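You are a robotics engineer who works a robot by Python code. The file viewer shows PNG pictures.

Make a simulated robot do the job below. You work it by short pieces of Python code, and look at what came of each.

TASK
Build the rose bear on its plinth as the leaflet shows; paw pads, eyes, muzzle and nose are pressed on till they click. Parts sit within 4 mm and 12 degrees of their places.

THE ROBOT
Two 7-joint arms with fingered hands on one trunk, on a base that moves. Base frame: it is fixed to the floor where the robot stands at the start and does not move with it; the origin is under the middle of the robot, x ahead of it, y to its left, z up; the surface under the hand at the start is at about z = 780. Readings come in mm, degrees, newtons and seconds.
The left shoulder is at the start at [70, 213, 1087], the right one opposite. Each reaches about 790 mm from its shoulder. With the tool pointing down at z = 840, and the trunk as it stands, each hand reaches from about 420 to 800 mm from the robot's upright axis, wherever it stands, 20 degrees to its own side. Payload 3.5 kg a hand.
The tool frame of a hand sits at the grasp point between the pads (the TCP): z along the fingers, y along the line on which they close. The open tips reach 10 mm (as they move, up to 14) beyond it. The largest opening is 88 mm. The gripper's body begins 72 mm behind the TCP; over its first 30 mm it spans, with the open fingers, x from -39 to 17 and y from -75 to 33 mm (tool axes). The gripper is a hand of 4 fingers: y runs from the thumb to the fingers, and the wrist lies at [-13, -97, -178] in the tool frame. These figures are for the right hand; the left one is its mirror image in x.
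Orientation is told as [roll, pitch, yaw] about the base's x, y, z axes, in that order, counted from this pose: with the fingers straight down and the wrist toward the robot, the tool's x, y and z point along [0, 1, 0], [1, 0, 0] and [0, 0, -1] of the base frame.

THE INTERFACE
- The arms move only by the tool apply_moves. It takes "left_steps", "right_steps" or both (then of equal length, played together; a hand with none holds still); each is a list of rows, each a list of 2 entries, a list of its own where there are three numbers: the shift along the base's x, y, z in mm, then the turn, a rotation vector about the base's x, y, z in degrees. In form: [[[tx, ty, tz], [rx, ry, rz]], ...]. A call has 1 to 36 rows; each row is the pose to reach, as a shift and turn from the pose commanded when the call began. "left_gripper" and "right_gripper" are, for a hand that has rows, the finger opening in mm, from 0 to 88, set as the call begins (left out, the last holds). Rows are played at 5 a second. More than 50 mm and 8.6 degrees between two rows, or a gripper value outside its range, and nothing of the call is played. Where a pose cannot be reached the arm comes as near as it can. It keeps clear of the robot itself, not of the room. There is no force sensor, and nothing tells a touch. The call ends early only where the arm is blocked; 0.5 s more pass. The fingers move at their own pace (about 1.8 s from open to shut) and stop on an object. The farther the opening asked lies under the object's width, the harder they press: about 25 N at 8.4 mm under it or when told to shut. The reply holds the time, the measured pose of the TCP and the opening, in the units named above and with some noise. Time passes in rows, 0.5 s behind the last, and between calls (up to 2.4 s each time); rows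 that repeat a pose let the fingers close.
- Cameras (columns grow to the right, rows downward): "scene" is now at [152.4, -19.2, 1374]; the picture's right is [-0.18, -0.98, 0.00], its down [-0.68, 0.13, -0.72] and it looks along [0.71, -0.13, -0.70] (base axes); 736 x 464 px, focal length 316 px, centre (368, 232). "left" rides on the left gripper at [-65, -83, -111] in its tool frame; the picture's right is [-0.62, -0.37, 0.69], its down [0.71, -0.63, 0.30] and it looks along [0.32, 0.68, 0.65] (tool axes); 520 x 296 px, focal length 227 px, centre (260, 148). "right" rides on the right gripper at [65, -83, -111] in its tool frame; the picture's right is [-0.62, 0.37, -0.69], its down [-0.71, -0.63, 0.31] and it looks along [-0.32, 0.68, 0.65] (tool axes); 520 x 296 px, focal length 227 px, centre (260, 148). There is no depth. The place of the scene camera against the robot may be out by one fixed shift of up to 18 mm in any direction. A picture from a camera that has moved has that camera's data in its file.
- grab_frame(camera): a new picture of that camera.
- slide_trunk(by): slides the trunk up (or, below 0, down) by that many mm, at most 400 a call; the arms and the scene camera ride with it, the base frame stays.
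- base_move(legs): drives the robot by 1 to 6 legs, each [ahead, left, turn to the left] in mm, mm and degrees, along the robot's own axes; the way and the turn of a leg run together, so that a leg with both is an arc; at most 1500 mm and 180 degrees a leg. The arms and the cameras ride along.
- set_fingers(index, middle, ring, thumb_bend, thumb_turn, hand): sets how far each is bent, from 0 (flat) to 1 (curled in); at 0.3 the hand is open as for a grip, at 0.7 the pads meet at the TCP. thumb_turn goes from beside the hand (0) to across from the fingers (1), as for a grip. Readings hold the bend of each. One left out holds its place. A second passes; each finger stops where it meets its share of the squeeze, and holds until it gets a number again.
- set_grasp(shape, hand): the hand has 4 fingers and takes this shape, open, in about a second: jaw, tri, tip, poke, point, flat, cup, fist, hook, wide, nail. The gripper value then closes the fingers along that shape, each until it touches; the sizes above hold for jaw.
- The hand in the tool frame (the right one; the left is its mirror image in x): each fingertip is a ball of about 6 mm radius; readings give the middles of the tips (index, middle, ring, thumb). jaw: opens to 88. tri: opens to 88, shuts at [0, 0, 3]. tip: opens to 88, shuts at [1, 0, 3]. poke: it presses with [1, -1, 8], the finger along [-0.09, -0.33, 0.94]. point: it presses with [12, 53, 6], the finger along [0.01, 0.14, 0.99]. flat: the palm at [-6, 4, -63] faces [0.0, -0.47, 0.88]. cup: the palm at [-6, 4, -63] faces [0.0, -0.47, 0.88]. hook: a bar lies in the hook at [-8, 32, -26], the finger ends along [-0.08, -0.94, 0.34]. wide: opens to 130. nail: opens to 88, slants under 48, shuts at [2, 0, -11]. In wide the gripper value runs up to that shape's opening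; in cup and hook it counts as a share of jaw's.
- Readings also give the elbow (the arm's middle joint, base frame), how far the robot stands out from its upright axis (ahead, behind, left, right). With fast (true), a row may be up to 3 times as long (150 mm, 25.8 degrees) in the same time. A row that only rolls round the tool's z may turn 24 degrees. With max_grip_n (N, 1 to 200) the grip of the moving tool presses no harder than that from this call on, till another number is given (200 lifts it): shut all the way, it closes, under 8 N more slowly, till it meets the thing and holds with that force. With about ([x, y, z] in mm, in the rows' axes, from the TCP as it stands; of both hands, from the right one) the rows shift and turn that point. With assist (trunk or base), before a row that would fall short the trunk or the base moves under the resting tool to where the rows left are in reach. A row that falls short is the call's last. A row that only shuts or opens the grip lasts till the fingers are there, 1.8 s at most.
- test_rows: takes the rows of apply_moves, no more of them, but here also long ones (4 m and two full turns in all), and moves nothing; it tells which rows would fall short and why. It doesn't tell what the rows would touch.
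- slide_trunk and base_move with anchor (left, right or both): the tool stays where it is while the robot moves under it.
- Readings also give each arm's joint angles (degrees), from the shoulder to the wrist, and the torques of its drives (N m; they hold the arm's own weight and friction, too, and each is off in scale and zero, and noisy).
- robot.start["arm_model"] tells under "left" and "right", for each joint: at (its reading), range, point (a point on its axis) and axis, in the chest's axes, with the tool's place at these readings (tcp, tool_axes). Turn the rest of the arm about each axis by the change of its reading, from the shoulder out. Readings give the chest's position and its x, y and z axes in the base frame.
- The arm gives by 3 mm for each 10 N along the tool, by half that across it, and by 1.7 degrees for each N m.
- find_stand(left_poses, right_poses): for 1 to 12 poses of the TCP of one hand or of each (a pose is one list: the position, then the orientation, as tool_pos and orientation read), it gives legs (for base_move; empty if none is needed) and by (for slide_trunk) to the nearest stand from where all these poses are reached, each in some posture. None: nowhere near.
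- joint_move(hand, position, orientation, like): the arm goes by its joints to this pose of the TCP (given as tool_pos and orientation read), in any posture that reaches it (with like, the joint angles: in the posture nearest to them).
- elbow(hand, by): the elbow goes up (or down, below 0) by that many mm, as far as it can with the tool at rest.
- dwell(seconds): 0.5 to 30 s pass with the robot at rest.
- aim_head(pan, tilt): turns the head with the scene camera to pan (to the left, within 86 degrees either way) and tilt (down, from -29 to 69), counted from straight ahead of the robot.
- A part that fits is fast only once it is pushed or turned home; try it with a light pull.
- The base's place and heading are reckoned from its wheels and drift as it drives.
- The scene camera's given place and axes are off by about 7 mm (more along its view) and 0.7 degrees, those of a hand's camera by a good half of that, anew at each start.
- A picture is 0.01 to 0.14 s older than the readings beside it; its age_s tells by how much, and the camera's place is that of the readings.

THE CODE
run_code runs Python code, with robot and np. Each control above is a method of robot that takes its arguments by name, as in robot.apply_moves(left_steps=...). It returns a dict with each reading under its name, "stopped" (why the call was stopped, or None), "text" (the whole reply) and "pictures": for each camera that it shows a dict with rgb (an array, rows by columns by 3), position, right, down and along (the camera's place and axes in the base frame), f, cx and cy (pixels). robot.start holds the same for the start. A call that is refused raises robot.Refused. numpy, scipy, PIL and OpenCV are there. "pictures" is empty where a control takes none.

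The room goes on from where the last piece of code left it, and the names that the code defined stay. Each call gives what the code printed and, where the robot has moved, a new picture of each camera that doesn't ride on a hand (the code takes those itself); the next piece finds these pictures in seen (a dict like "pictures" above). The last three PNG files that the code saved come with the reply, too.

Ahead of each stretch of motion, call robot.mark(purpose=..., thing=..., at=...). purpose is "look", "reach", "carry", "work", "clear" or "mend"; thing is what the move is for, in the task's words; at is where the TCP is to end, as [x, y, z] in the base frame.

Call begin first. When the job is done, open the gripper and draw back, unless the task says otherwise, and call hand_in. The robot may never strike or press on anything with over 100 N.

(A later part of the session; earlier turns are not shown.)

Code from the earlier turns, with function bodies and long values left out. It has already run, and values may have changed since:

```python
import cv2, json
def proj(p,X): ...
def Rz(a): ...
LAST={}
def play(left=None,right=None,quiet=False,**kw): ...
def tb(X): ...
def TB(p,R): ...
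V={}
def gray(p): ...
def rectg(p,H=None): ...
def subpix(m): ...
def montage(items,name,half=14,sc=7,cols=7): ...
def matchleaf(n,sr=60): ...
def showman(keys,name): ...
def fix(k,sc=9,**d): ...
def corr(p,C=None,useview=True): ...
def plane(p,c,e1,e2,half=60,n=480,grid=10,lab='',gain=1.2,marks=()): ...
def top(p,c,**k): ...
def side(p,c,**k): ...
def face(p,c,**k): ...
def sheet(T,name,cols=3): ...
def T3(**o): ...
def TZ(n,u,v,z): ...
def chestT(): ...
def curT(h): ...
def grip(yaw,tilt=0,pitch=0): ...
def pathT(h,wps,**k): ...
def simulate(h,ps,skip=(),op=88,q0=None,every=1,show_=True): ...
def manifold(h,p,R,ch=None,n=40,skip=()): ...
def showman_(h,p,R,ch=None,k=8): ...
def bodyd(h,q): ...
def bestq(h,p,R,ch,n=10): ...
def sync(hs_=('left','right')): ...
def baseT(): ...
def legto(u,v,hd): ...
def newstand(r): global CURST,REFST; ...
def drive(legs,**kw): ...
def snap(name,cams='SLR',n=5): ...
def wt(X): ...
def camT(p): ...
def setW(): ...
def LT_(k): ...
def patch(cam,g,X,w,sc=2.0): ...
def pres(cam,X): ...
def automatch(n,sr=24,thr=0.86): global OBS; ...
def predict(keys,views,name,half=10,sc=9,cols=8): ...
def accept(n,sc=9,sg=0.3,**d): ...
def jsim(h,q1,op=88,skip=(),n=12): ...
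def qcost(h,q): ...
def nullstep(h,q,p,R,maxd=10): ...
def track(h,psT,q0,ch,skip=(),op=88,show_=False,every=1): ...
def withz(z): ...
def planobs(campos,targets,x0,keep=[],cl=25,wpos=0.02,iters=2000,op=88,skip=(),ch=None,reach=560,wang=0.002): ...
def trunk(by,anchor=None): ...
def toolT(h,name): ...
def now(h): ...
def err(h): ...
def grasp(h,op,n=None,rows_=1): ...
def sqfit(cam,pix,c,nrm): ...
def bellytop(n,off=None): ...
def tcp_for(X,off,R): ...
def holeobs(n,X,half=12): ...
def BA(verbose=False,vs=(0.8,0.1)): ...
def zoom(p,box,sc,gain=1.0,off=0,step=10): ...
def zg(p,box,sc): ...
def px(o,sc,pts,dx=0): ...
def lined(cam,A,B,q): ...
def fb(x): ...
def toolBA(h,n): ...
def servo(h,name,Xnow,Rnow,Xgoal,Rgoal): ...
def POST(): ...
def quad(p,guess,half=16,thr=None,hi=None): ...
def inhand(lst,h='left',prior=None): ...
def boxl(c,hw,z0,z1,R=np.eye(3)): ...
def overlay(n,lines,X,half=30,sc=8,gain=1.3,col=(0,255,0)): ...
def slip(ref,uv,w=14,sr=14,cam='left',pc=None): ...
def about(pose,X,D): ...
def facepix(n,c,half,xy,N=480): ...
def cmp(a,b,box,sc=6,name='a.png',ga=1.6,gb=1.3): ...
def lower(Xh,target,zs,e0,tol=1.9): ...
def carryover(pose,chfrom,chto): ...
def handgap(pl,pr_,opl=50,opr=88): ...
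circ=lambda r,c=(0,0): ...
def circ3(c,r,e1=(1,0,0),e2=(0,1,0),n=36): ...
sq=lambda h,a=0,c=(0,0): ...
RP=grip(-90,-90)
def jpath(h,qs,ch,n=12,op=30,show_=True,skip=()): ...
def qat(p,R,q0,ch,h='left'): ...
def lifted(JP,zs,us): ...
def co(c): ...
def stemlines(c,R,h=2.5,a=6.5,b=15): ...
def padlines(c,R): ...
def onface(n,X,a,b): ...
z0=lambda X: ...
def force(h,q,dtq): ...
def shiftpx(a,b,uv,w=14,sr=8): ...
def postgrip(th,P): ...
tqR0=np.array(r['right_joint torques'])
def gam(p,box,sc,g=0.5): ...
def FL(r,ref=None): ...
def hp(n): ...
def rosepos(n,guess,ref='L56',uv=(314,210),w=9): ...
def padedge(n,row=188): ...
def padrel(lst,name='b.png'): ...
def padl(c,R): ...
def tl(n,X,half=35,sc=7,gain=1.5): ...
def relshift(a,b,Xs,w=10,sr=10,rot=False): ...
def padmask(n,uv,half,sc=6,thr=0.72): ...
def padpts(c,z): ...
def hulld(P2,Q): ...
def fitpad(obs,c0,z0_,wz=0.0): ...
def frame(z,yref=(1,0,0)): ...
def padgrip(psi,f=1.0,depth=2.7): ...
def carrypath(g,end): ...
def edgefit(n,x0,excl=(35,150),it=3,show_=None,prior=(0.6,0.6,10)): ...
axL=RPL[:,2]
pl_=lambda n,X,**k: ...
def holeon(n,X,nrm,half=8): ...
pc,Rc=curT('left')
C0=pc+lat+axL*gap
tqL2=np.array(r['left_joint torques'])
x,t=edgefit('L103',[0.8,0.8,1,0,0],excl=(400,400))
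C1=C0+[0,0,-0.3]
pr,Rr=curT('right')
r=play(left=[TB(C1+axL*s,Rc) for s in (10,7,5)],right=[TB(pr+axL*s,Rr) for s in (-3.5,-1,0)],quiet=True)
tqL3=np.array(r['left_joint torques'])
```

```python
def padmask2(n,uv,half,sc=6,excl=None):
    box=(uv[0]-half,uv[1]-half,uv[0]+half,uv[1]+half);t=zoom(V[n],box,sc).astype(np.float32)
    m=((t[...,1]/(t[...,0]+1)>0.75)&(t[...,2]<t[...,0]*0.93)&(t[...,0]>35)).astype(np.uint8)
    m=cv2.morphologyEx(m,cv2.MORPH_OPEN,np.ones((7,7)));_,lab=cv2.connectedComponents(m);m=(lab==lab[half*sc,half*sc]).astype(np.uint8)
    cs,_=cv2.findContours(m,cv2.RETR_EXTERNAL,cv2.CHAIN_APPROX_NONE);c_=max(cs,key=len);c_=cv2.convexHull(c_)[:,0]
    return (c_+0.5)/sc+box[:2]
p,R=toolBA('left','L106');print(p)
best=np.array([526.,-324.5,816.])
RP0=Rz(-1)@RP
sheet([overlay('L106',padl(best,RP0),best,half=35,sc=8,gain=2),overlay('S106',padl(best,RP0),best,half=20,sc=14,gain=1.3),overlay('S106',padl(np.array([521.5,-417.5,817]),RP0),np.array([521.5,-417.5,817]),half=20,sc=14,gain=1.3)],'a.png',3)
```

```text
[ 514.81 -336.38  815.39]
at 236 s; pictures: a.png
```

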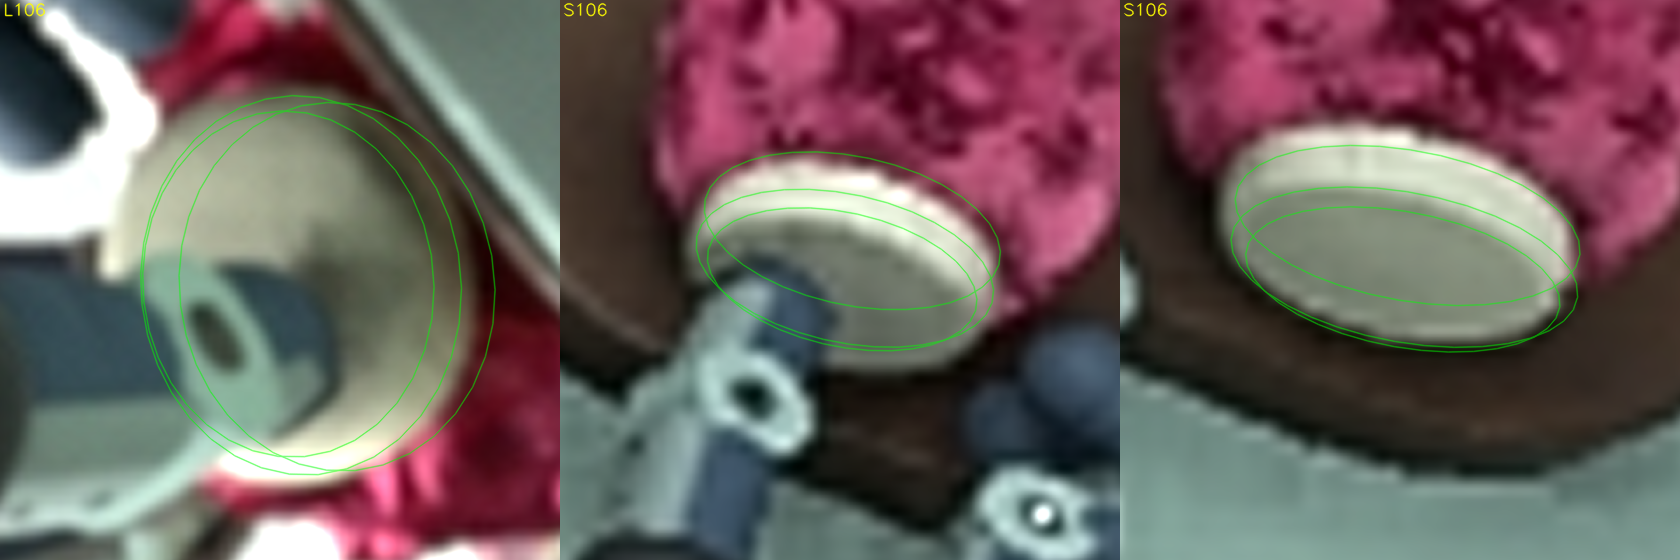

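```python
mid=best+[4,0,0]
Xc,e_=T3(L106=tuple(proj(camT(V['L106']),mid)+[-3.6,0]),S106=tuple(proj(camT(V['S106']),mid)+[-0.4,0.9]));Xc=Xc-[4,0,0];print(Xc,e_)
RP1=Rz(-2.5)@RP;ax1=RP1[:,2]
p,R=toolBA('left','L106');pc,Rc=curT('left')
Gp=Xc-RP1@[0.9,0.9,1.2]+(pc-p);print(Gp)
robot.mark(purpose='work',thing='paw pad (light pull)',at=tb(Gp).round().tolist())
ps=pathT('left',[(Gp-ax1*11,RP1)],n=4)+[TB(Gp-ax1*s,RP1) for s in (6,2,0)]
r=play(left=ps,left_gripper=38,quiet=True);err('left');FL(r,tqL3);snap('107','L',4)
print(rosepos('L107',(304,211)))
sheet([tl('L107',[0.9,0.9,0],gain=2.2),tl('L76',[0.9,0.9,0],gain=2.2),tl('L103',[0.9,0.9,0],gain=2.2)],'a.png',3)
```

```text
[ 522.94 -324.38  816.72] [[0.6, 0.6], [0.3, 0.2]]
[ 522.   -323.19  815.62]
left at [ 521.25 -323.91  816.66] err [-0.74 -0.72  1.04] [ 0.43  0.04 -0.15]
   F [1.2 1.6 1. ]
(array([304.02, 209.62]), 0.7017556428909302)
at 239 s; pictures: scene, a.png
```

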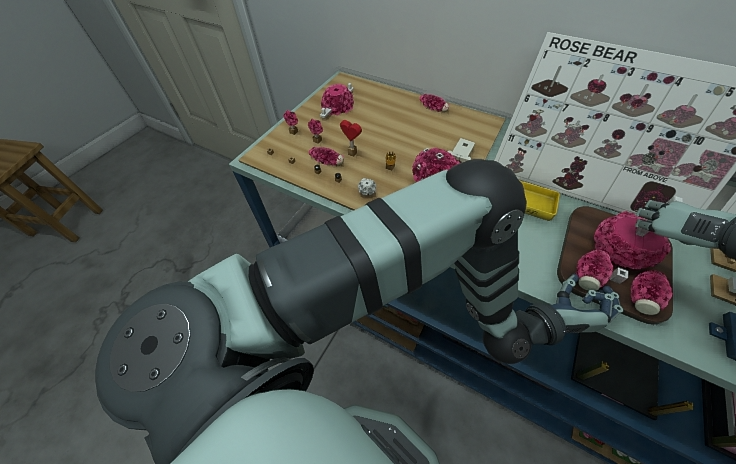

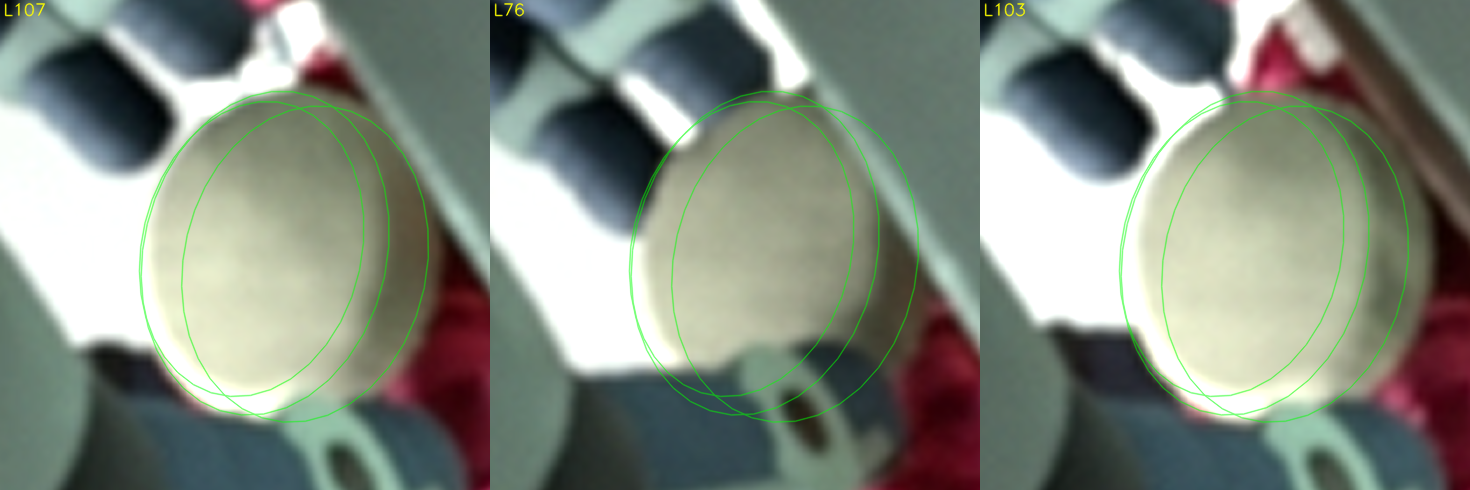

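```python
Gq=Gp+ax1*1.0
r=play(left=[TB(Gq,RP1)]*4,left_gripper=18,max_grip_n=12,quiet=True);FL(r,tqL3);print(r['left_fingertips']);snap('108','LR',3);tq4=np.array(r['left_joint torques'])
seq=[('L108',(304,211))]
for i,s in enumerate((3.5,6)):
    r=play(left=[TB(Gq-ax1*s,RP1)],quiet=True);err('left');f=FL(r,tqL3);FL(r,tq4);n=str(109+i);snap(n,'LR',3);seq.append(('L'+n,(305,211)));print(r['left_fingertips'],shiftpx('R108','R'+n,(180,35)),shiftpx('R108','R'+n,(130,62)))
    if f[0]<-3.5: break
padrel(seq+[('L76',(304,211)),('L102',(303,211))])
```

```text
F [1.9 1.8 0.3]
[[-7.4, 20.5, 4.4], [6.6, 20.7, 4.0], [21.0, -6.1, -48.9], [0.6, -18.4, 1.9]]
left at [ 517.9  -323.01  816.32] err [-1.6   0.07  0.7 ] [ 0.35 -0.08 -0.08]
   F [ 2.   0.3 -0.6]
   F [-0.  -1.5 -0.9]
[[-7.0, 19.4, 3.2], [7.9, 19.3, 2.8], [20.6, -5.8, -52.9], [-0.5, -19.5, 3.0]] (array([-0.95, -2.57], dtype=float32), 0.82) (array([-0.13, -0.1 ], dtype=float32), 0.99)
left at [ 515.14 -323.73  815.96] err [-1.86 -0.76  0.34] [ 0.23  0.05 -0.07]
   F [0.5 1.5 1.1]
   F [-1.5 -0.3  0.9]
[[-7.1, 19.1, 4.3], [6.4, 18.8, 3.9], [21.6, -4.1, -55.3], [-0.5, -19.5, 3.0]] (array([-0.87, -1.95], dtype=float32), 0.84) (array([-0.13, -0.08], dtype=float32), 0.99)
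L108 [301.64 208.26] 0.61 (0, 255, 0)
L109 [304.58 209.02] 0.75 (255, 255, 255)
L110 [306.77 210.5 ] 0.82 (0, 255, 255)
L76 [304.59 210.65] 0.73 (255, 255, 0)
L102 [303.33 210.98] 0.66 (255, 128, 0)
at 241 s; pictures: scene, a.png, b.png
```

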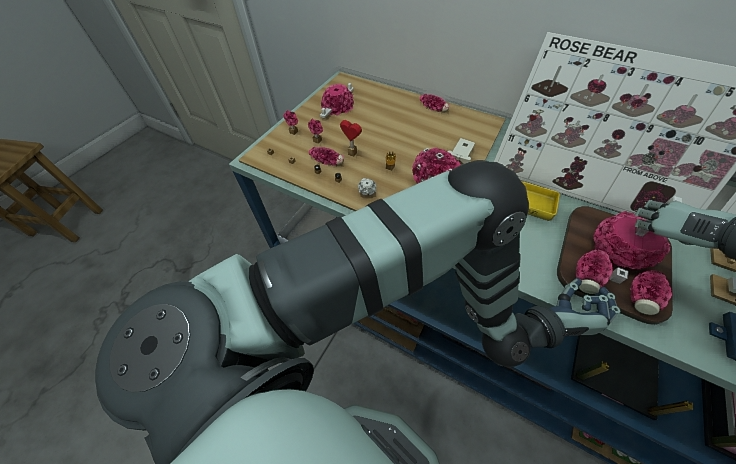

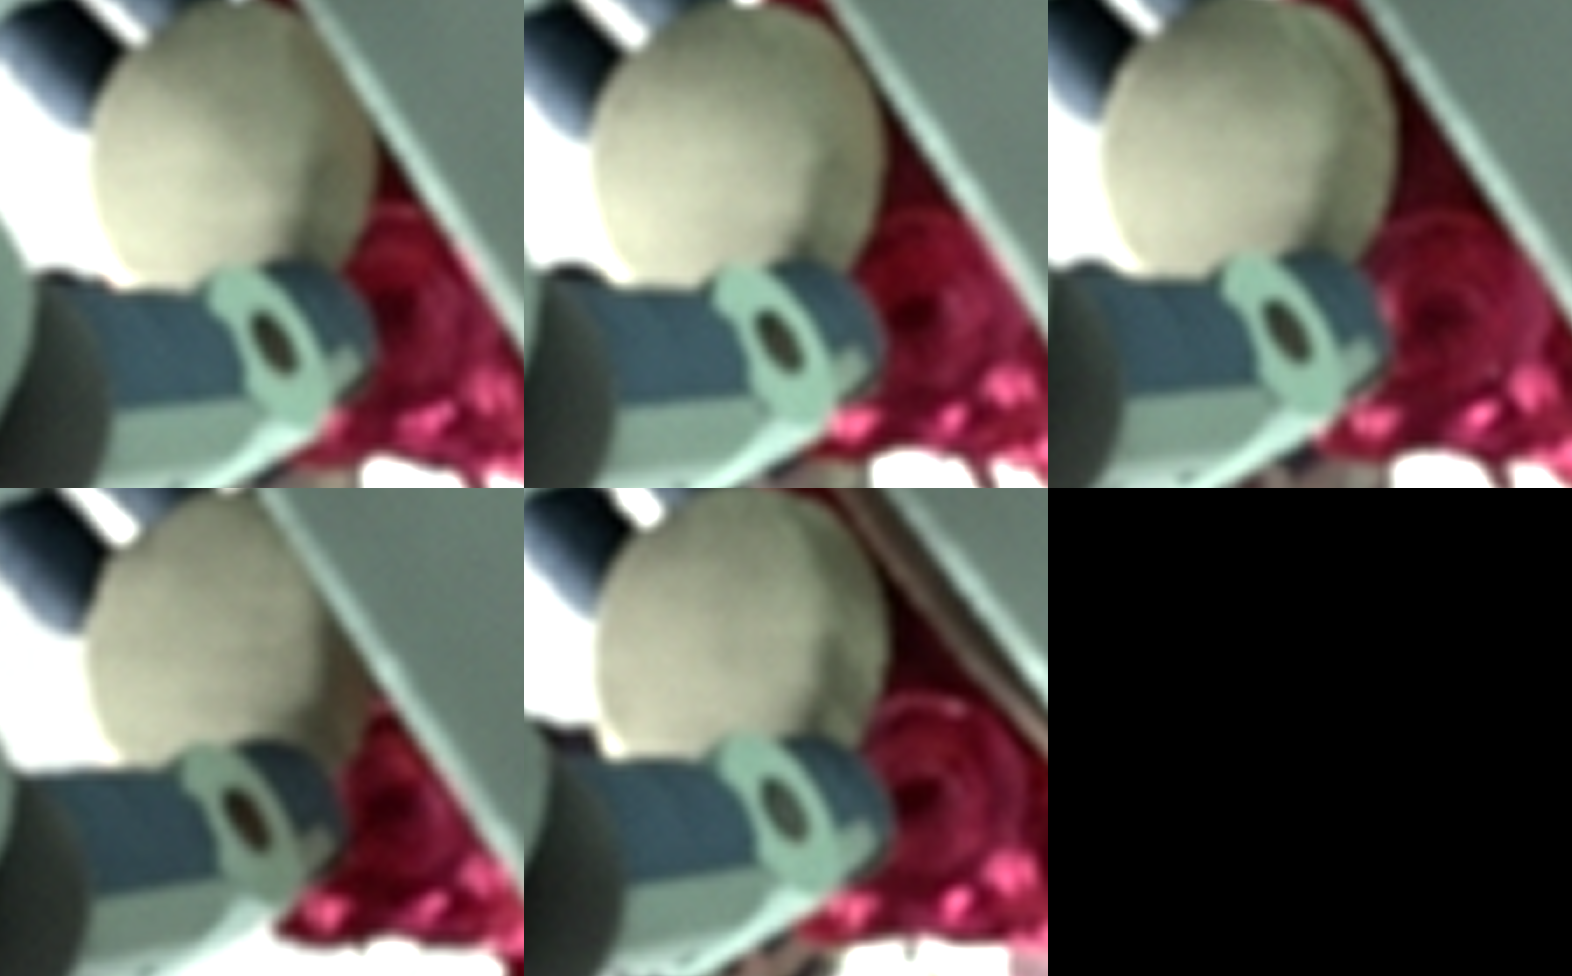

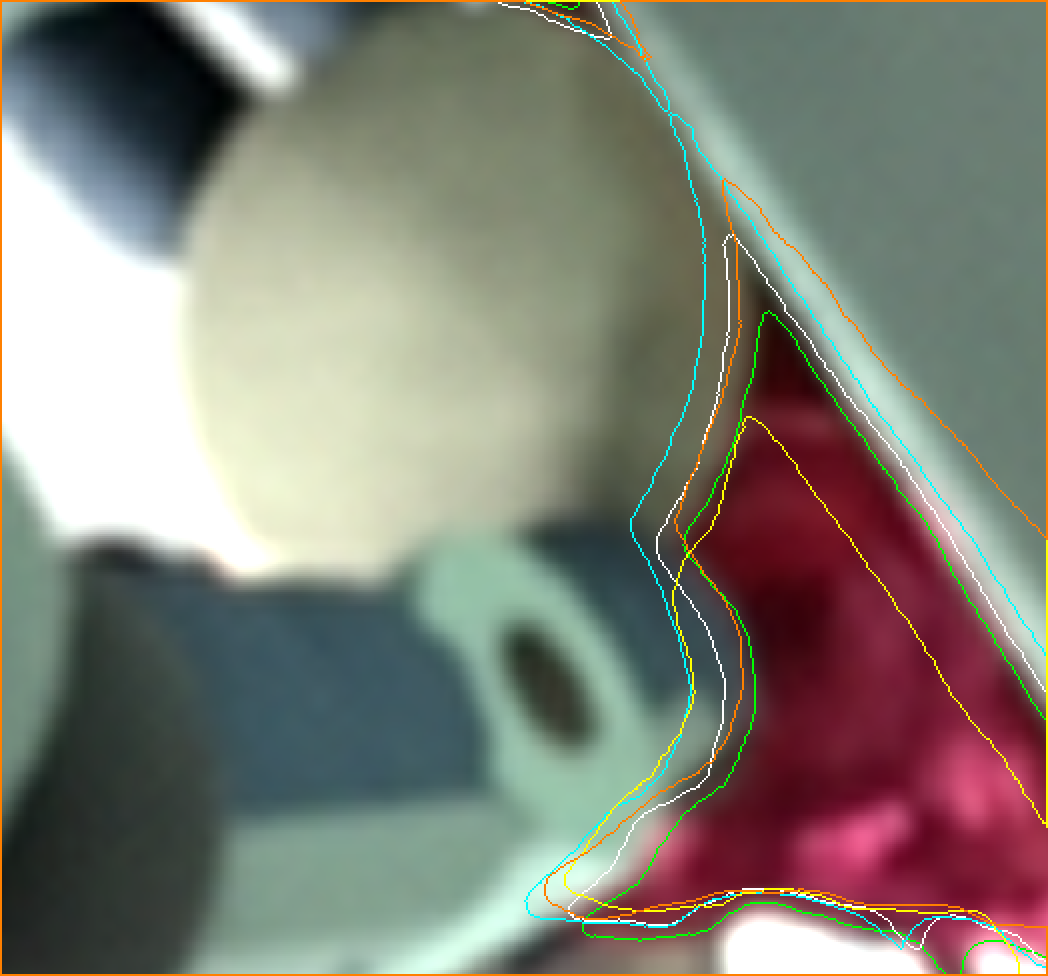

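```python
robot.mark(purpose='mend',thing='paw pad',at=tb(Gq).round().tolist())
r=play(left=[TB(Gq-ax1*s,RP1) for s in (12,17,19,13,8,4,1.5)],left_gripper=15,max_grip_n=15,quiet=True);err('left');FL(r,tqL3);snap('111','L',3)
print(rosepos('L111',(304,211)),shiftpx('L110','L111',(264,188),w=9))
sheet([zoom(V[n],(240,150,340,250),5,2.2) for n in ('L110','L111')],'a.png',2)
```

```text
left at [ 519.52 -324.03  816.41] err [-1.97 -0.86  0.8 ] [ 0.35  0.08 -0.13]
   F [1.2 1.7 1.1]
(array([303.88, 209.41]), 0.716307520866394) (array([-0.32,  0.75], dtype=float32), 0.94)
at 243 s; pictures: scene, a.png
```

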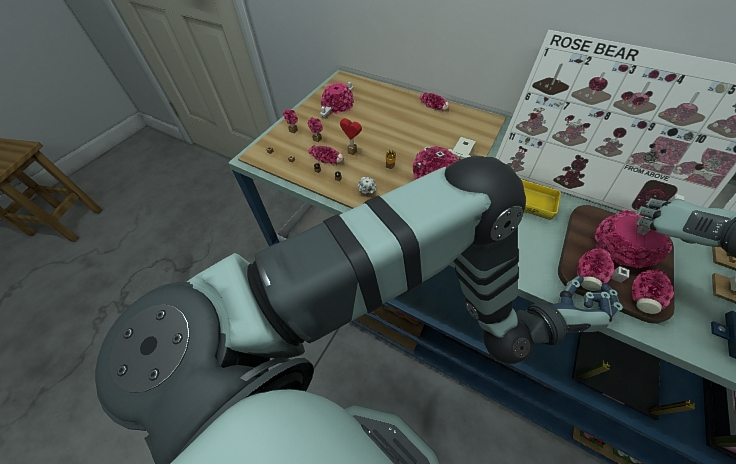

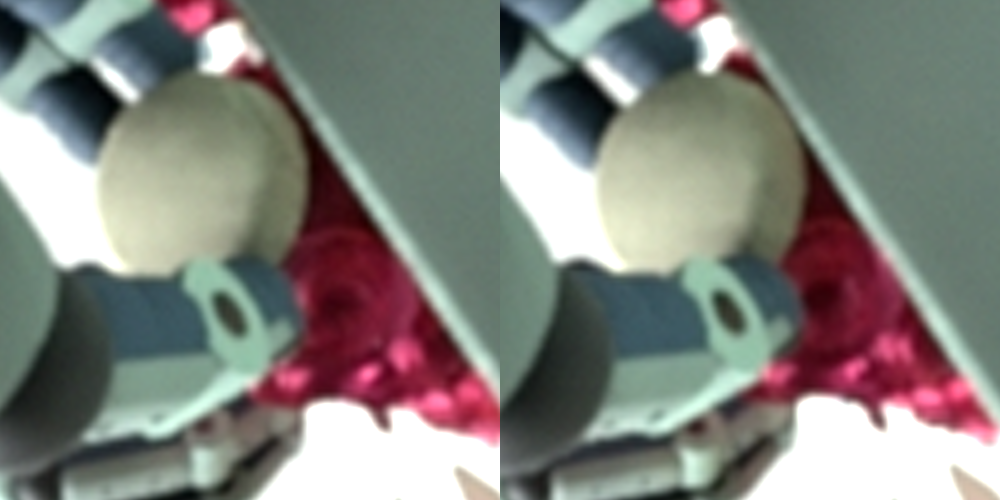

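```python
pr,Rr=curT('right')
robot.mark(purpose='work',thing='paw pad',at=tb(Gq+ax1*2).round().tolist())
r=play(left=[TB(Gq+ax1*s,RP1) for s in (2,5,7.5)],right=[TB(pr+ax1*s,Rr) for s in (-1,-3.5,-5)],quiet=True);err('left');FL(r,tqL3);snap('112','LR',3);print(r['left_fingertips'])
padrel([('L112',(301,210)),('L108',(302,208)),('L107',(304,210)),('L76',(304,211)),('L111',(304,209))])
```

```text
left at [ 522.79 -326.02  815.67] err [-7.7  -2.46  0.06] [ 0.24  0.24 -0.31]
   F [16.4 -1.1 -3.9]
[[-7.0, 19.0, 3.2], [8.1, 19.2, 2.9], [21.6, -4.1, -55.3], [0.9, -18.0, 3.5]]
L112 [300.17 211.01] 0.54 (0, 255, 0)
L108 [301.64 208.26] 0.61 (255, 255, 255)
L107 [304.02 209.62] 0.7 (0, 255, 255)
L76 [304.59 210.65] 0.73 (255, 255, 0)
L111 [303.88 209.41] 0.72 (255, 128, 0)
at 244 s; pictures: scene, a.png, b.png
```

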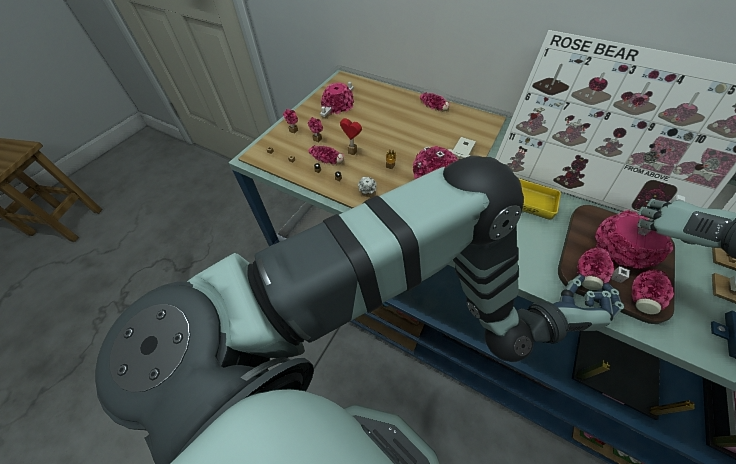

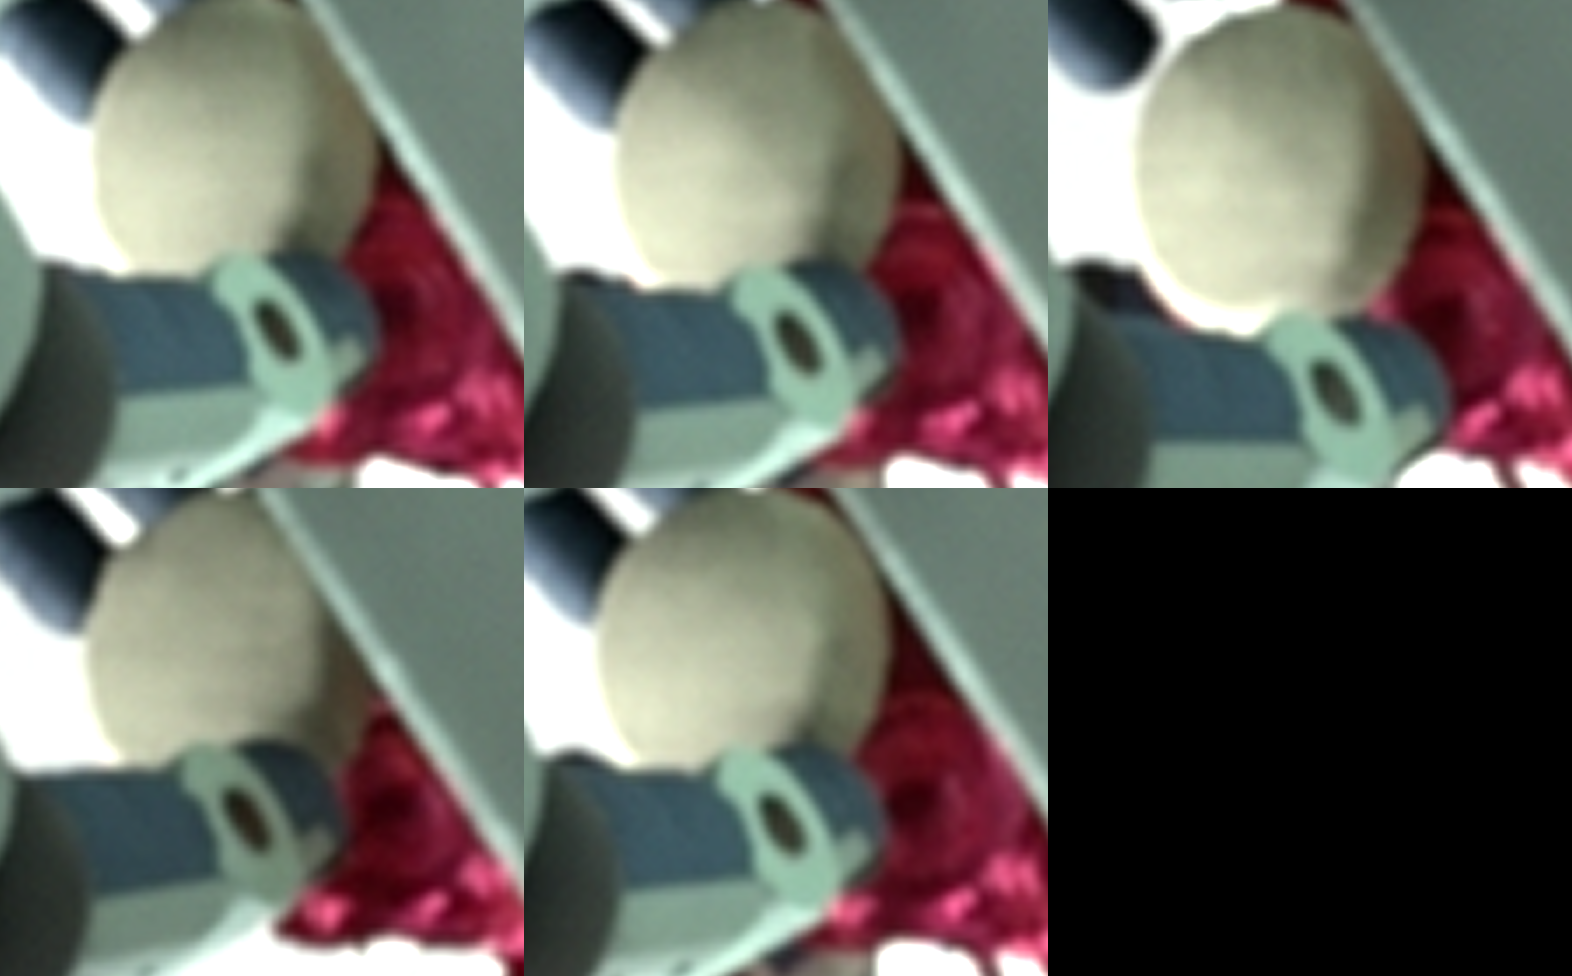

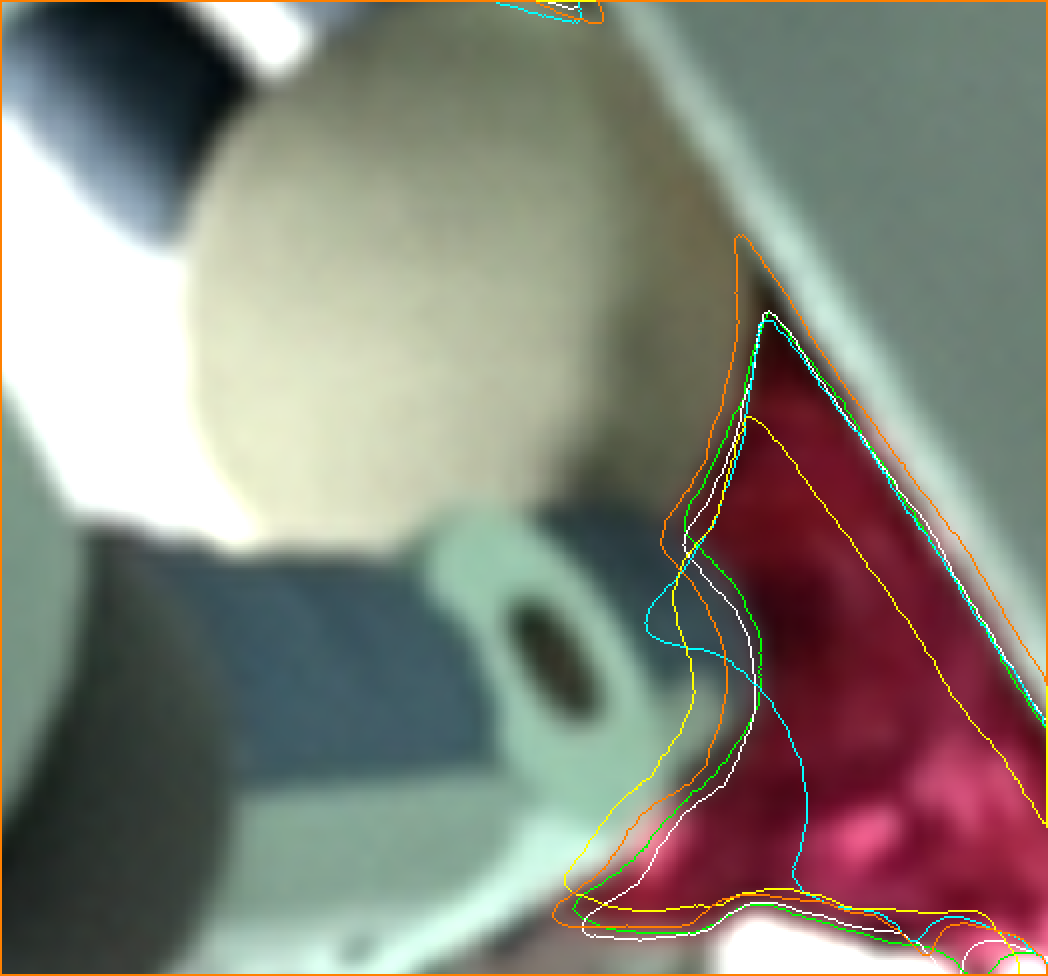

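```python
r=play(left=[TB(Gq+ax1*s,RP1) for s in (7.5,7,4,1)],right=[TB(pr+ax1*s,Rr) for s in (-5,-4,-2,0)],left_gripper=15,max_grip_n=6,quiet=True);err('left');FL(r,tqL3);snap('113','LR',3);print(r['left_fingertips'],r['right_fingertips'])
seq=[('L113',(302,210))];tq4=np.array(r['left_joint torques'])
for i,s in enumerate((2,4.5)):
    r=play(left=[TB(Gq-ax1*s,RP1)],quiet=True);err('left');f=FL(r,tqL3);n=str(114+i);snap(n,'LR',3);seq.append(('L'+n,(304,210)));print(r['left_fingertips'],shiftpx('R113','R'+n,(180,35)),shiftpx('R113','R'+n,(130,62)))
    if f[0]<-2.5: break
padrel(seq+[('L107',(304,210)),('L111',(304,209))])
```

```text
left at [ 521.83 -324.04  815.87] err [-2.16 -0.76  0.25] [ 0.37  0.14 -0.24]
   F [ 3.2  0.9 -0.1]
[[-7.0, 19.0, 3.2], [8.5, 20.0, 3.0], [21.6, -4.1, -55.3], [1.3, -18.9, 1.9]] [[5.0, 12.5, 3.6], [-8.9, 8.5, 4.2], [-23.1, 5.3, -1.0], [0.0, -10.0, 2.3]]
left at [ 521.15 -323.9   816.26] err [ 0.15 -0.75  0.64] [ 0.35  0.   -0.18]
   F [ 2.  -0.1 -1.7]
[[-7.0, 19.0, 3.2], [8.5, 20.0, 3.0], [21.6, -4.1, -55.3], [1.3, -18.9, 1.9]] (array([-0.01, -1.77], dtype=float32), 0.87) (array([ 0.01, -0.08], dtype=float32), 1.0)
left at [ 517.01 -323.02  814.66] err [-1.49  0.02 -0.95] [ 0.41  0.06 -0.21]
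   F [2.3 0.2 0.2]
[[-7.0, 19.0, 3.2], [7.8, 19.0, 2.7], [21.6, -4.1, -55.3], [0.7, -18.7, 3.5]] (array([-1.05, -1.62], dtype=float32), 0.86) (array([-0.09,  0.03], dtype=float32), 0.99)
L113 [301.51 209.75] 0.6 (0, 255, 0)
L114 [301.84 209.51] 0.63 (255, 255, 255)
L115 [305.32 210.38] 0.76 (0, 255, 255)
L107 [304.02 209.62] 0.7 (255, 255, 0)
L111 [303.88 209.41] 0.72 (255, 128, 0)
at 247 s; pictures: scene, a.png, b.png
```

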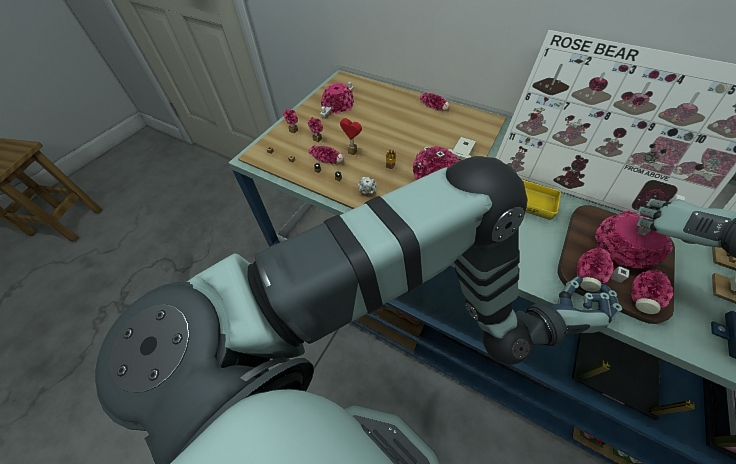

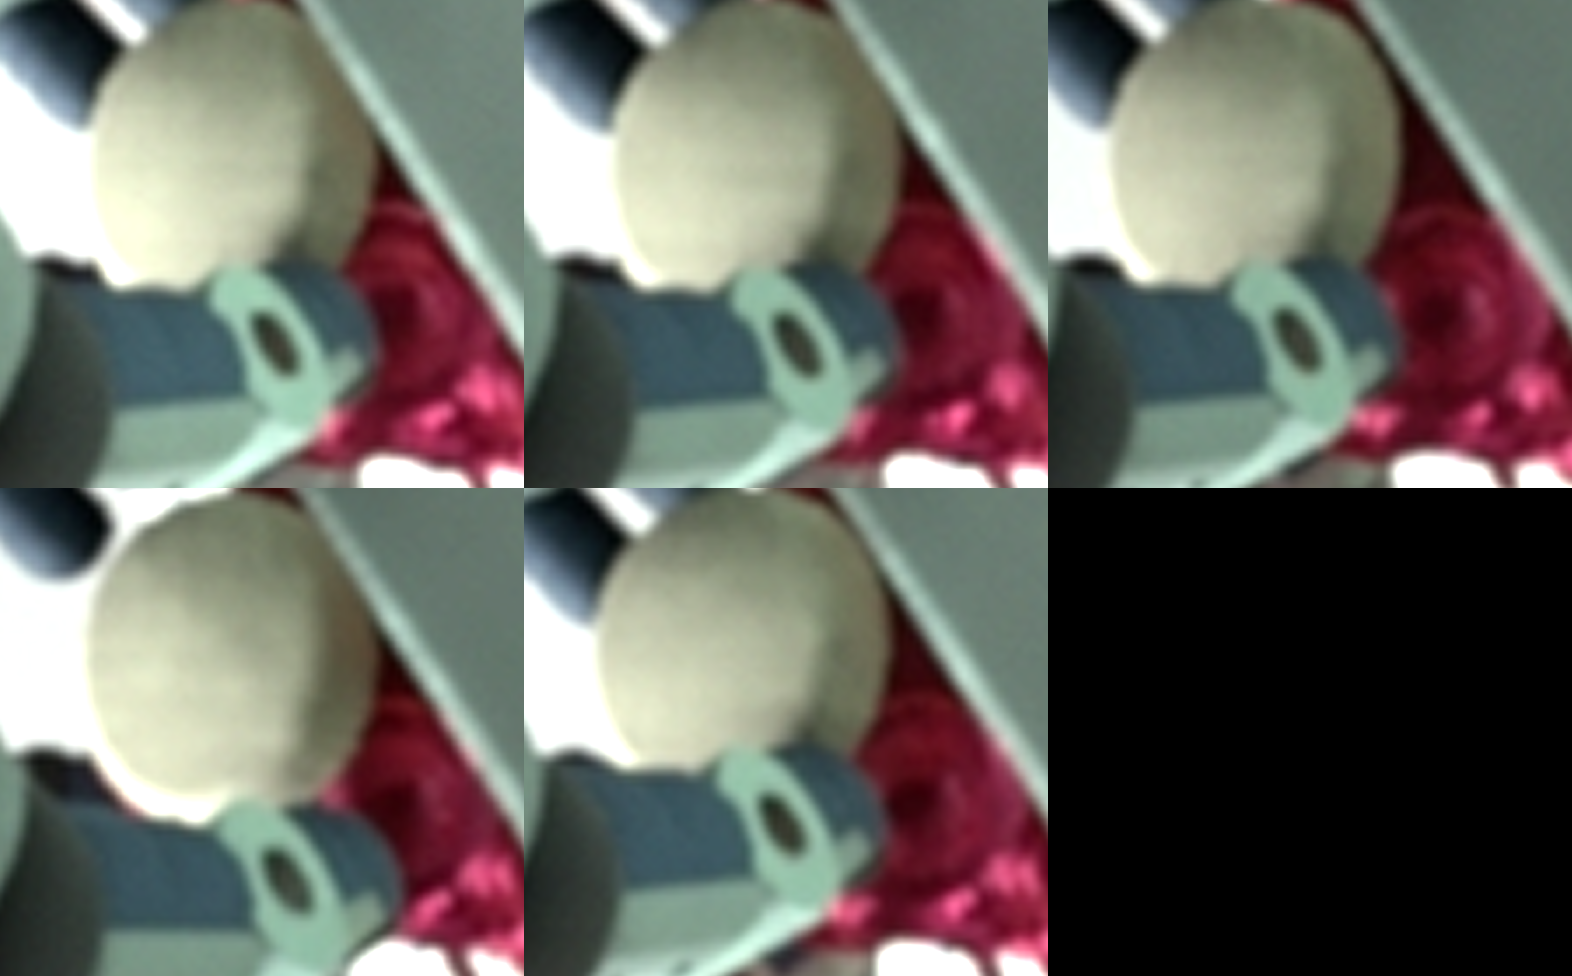

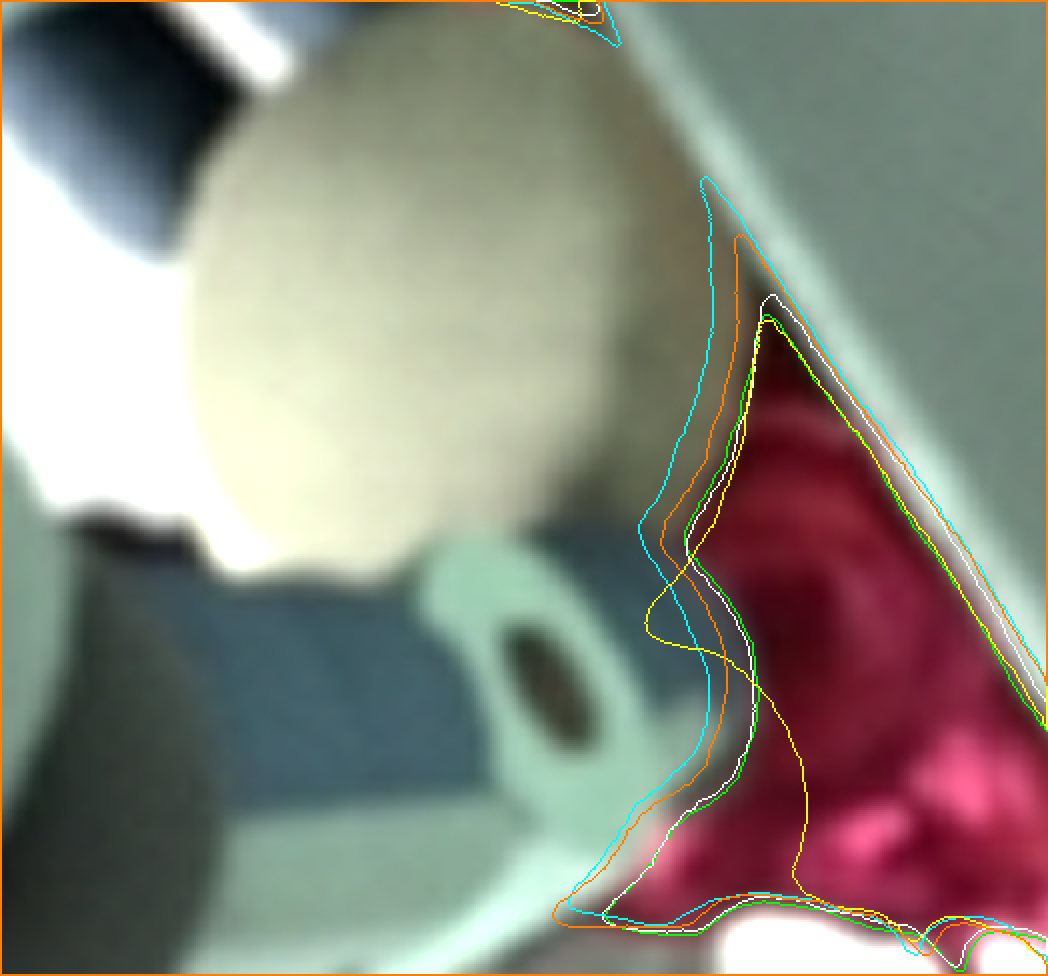

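```python
robot.mark(purpose='mend',thing='paw pad',at=tb(Gq+ax1*2).round().tolist())
r=play(left=[TB(Gq-ax1*s,RP1) for s in (11,17,19,13,8,4,1.5)],left_gripper=15,max_grip_n=15,quiet=True);FL(r,tqL3);snap('116','L',3)
rp,mx=rosepos('L116',(304,211));print(rp,mx,shiftpx('L111','L116',(264,188),w=9))
if rp[0]<305.5:
    robot.mark(purpose='work',thing='paw pad',at=tb(Gq+ax1*2).round().tolist())
    r=play(left=[TB(Gq+ax1*s,RP1) for s in (2,5,7.5)],right=[TB(pr+ax1*s,Rr) for s in (-1,-3.5,-5)],quiet=True);FL(r,tqL3);snap('117','L',3)
    r=play(left=[TB(Gq+ax1*s,RP1) for s in (7.5,7,4,1)],right=[TB(pr+ax1*s,Rr) for s in (-5,-4,-2,0)],left_gripper=15,max_grip_n=6,quiet=True);FL(r,tqL3);snap('118','LR',3)
    r=play(left=[TB(Gq-ax1*1.2,RP1)],quiet=True);FL(r,tqL3);snap('119','LR',3);print(shiftpx('R118','R119',(180,35)))
    padrel([('L119',(302,210)),('L118',(302,210)),('L117',(300,211)),('L107',(304,210)),('L116',(304,209))])
```

```text
F [ 3.9  0.6 -0.8]
[302.42 209.74] 0.6386971473693848 (array([0.03, 0.29], dtype=float32), 0.98)
   F [10.3  0.1 -1.6]
   F [-0.9  1.4 -0.1]
   F [0.7 1.2 0.1]
(array([-0.13, -0.73], dtype=float32), 0.91)
L119 [303.3  211.19] 0.59 (0, 255, 0)
L118 [301.85 210.69] 0.49 (255, 255, 255)
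L117 [301.43 211.01] 0.51 (0, 255, 255)
L107 [304.02 209.62] 0.7 (255, 255, 0)
L116 [302.42 209.74] 0.64 (255, 128, 0)
at 252 s; pictures: scene, a.png, b.png
```

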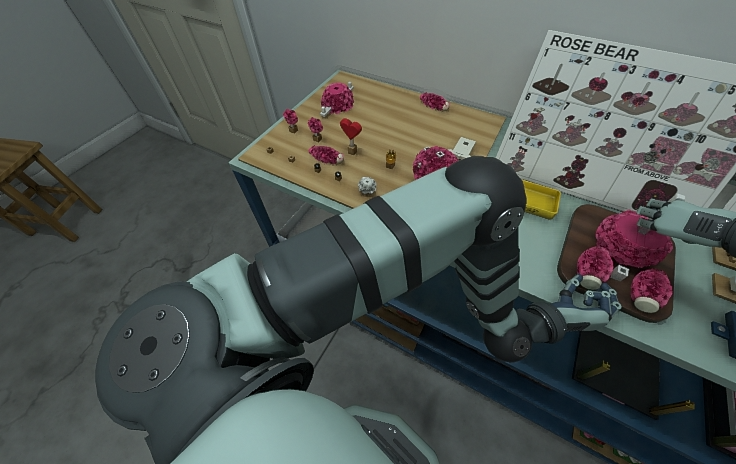

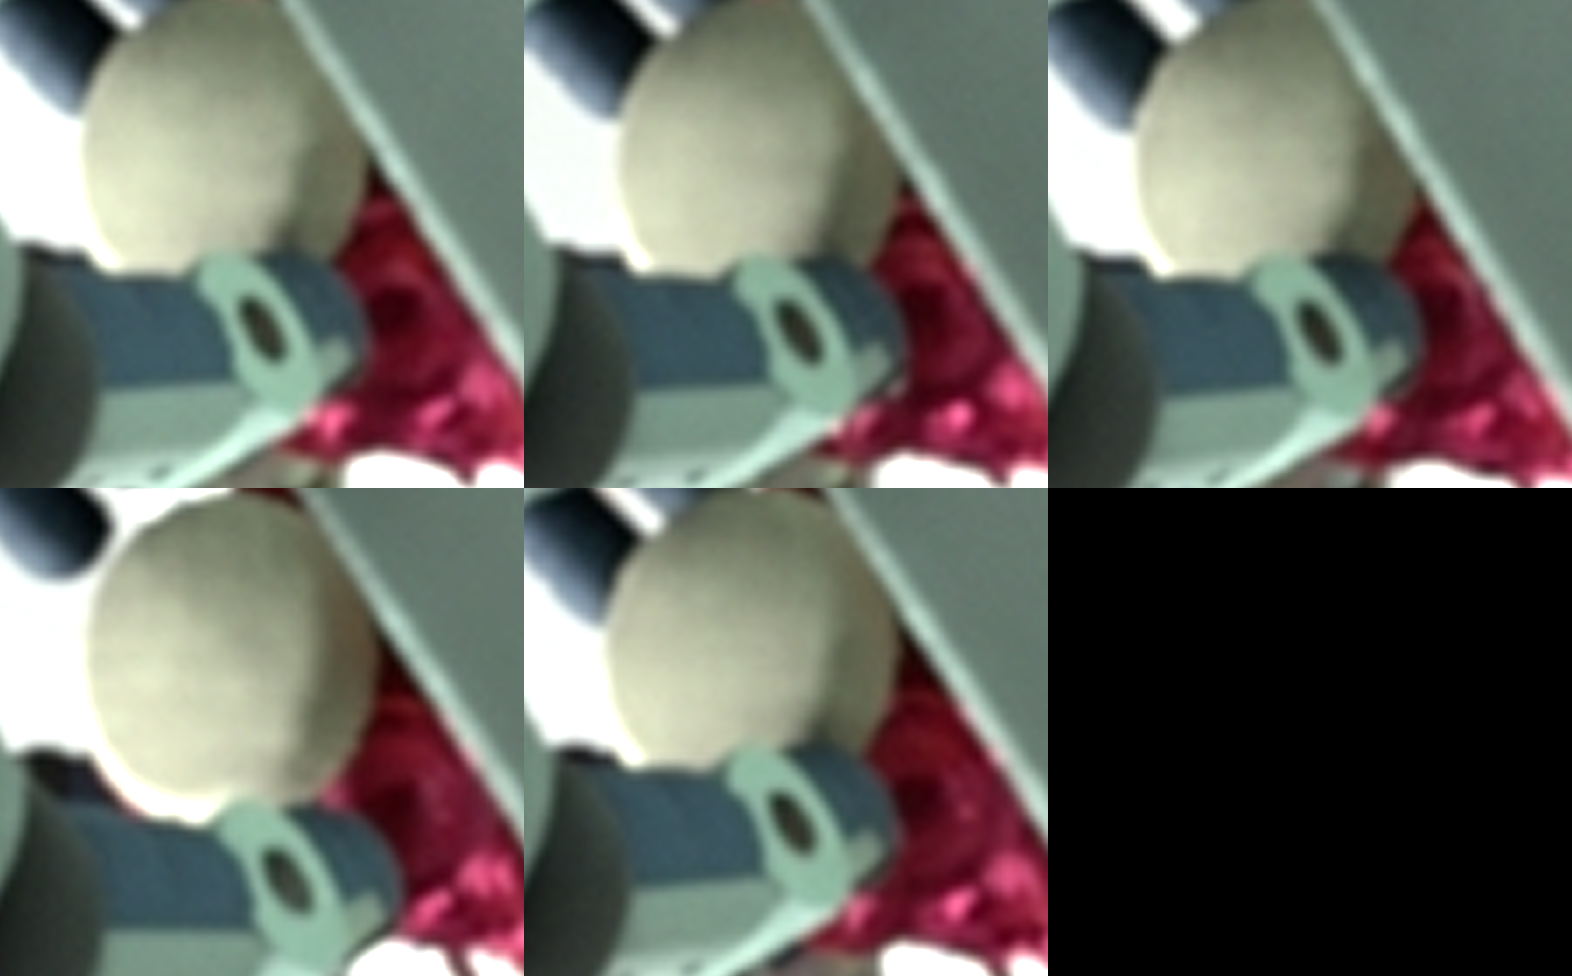

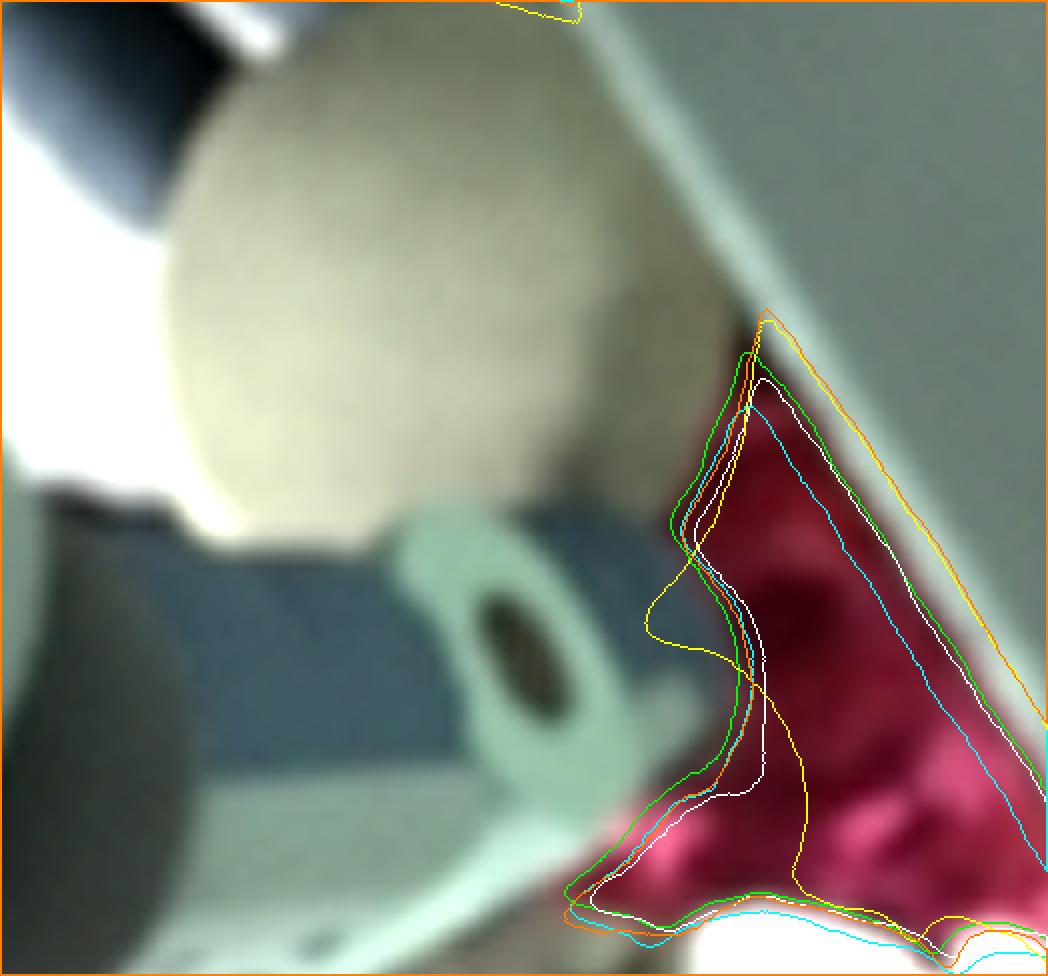

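```python
snap('119','S',5);automatch('S119');automatch('R119');BA()
sheet([zoom(V[n],(170,120,330,280),3,1.6) for n in ('R50','R106','R112','R119')],'a.png',4)
sheet([top(V[n],[640,-374,797.5],half=150,n=700,grid=20,gain=1.5) for n in ('S106','S119')],'b.png',2)
print(LAST['right_fingertips'],curT('right')[0],toolBA('right','R119')[0],LAST['right_joint torques'],tqR0)
```

```text
S119 193 189 shift px [ 0.21 -0.14]
R119 39 37 shift px [-0.34  0.4 ]
[[4.6, 10.6, 2.9], [-10.5, 10.4, 3.6], [-23.1, 5.3, -1.0], [-0.4, -10.1, 1.4]] [ 647.85 -371.6   890.46] [ 648.55 -374.31  890.76] [15.07, -1.74, 2.17, -4.71, -0.5, 0.68, -0.04] [15.49 -0.54  1.66 -4.47 -0.67  0.61  0.01]
at 252 s; pictures: a.png, b.png
```

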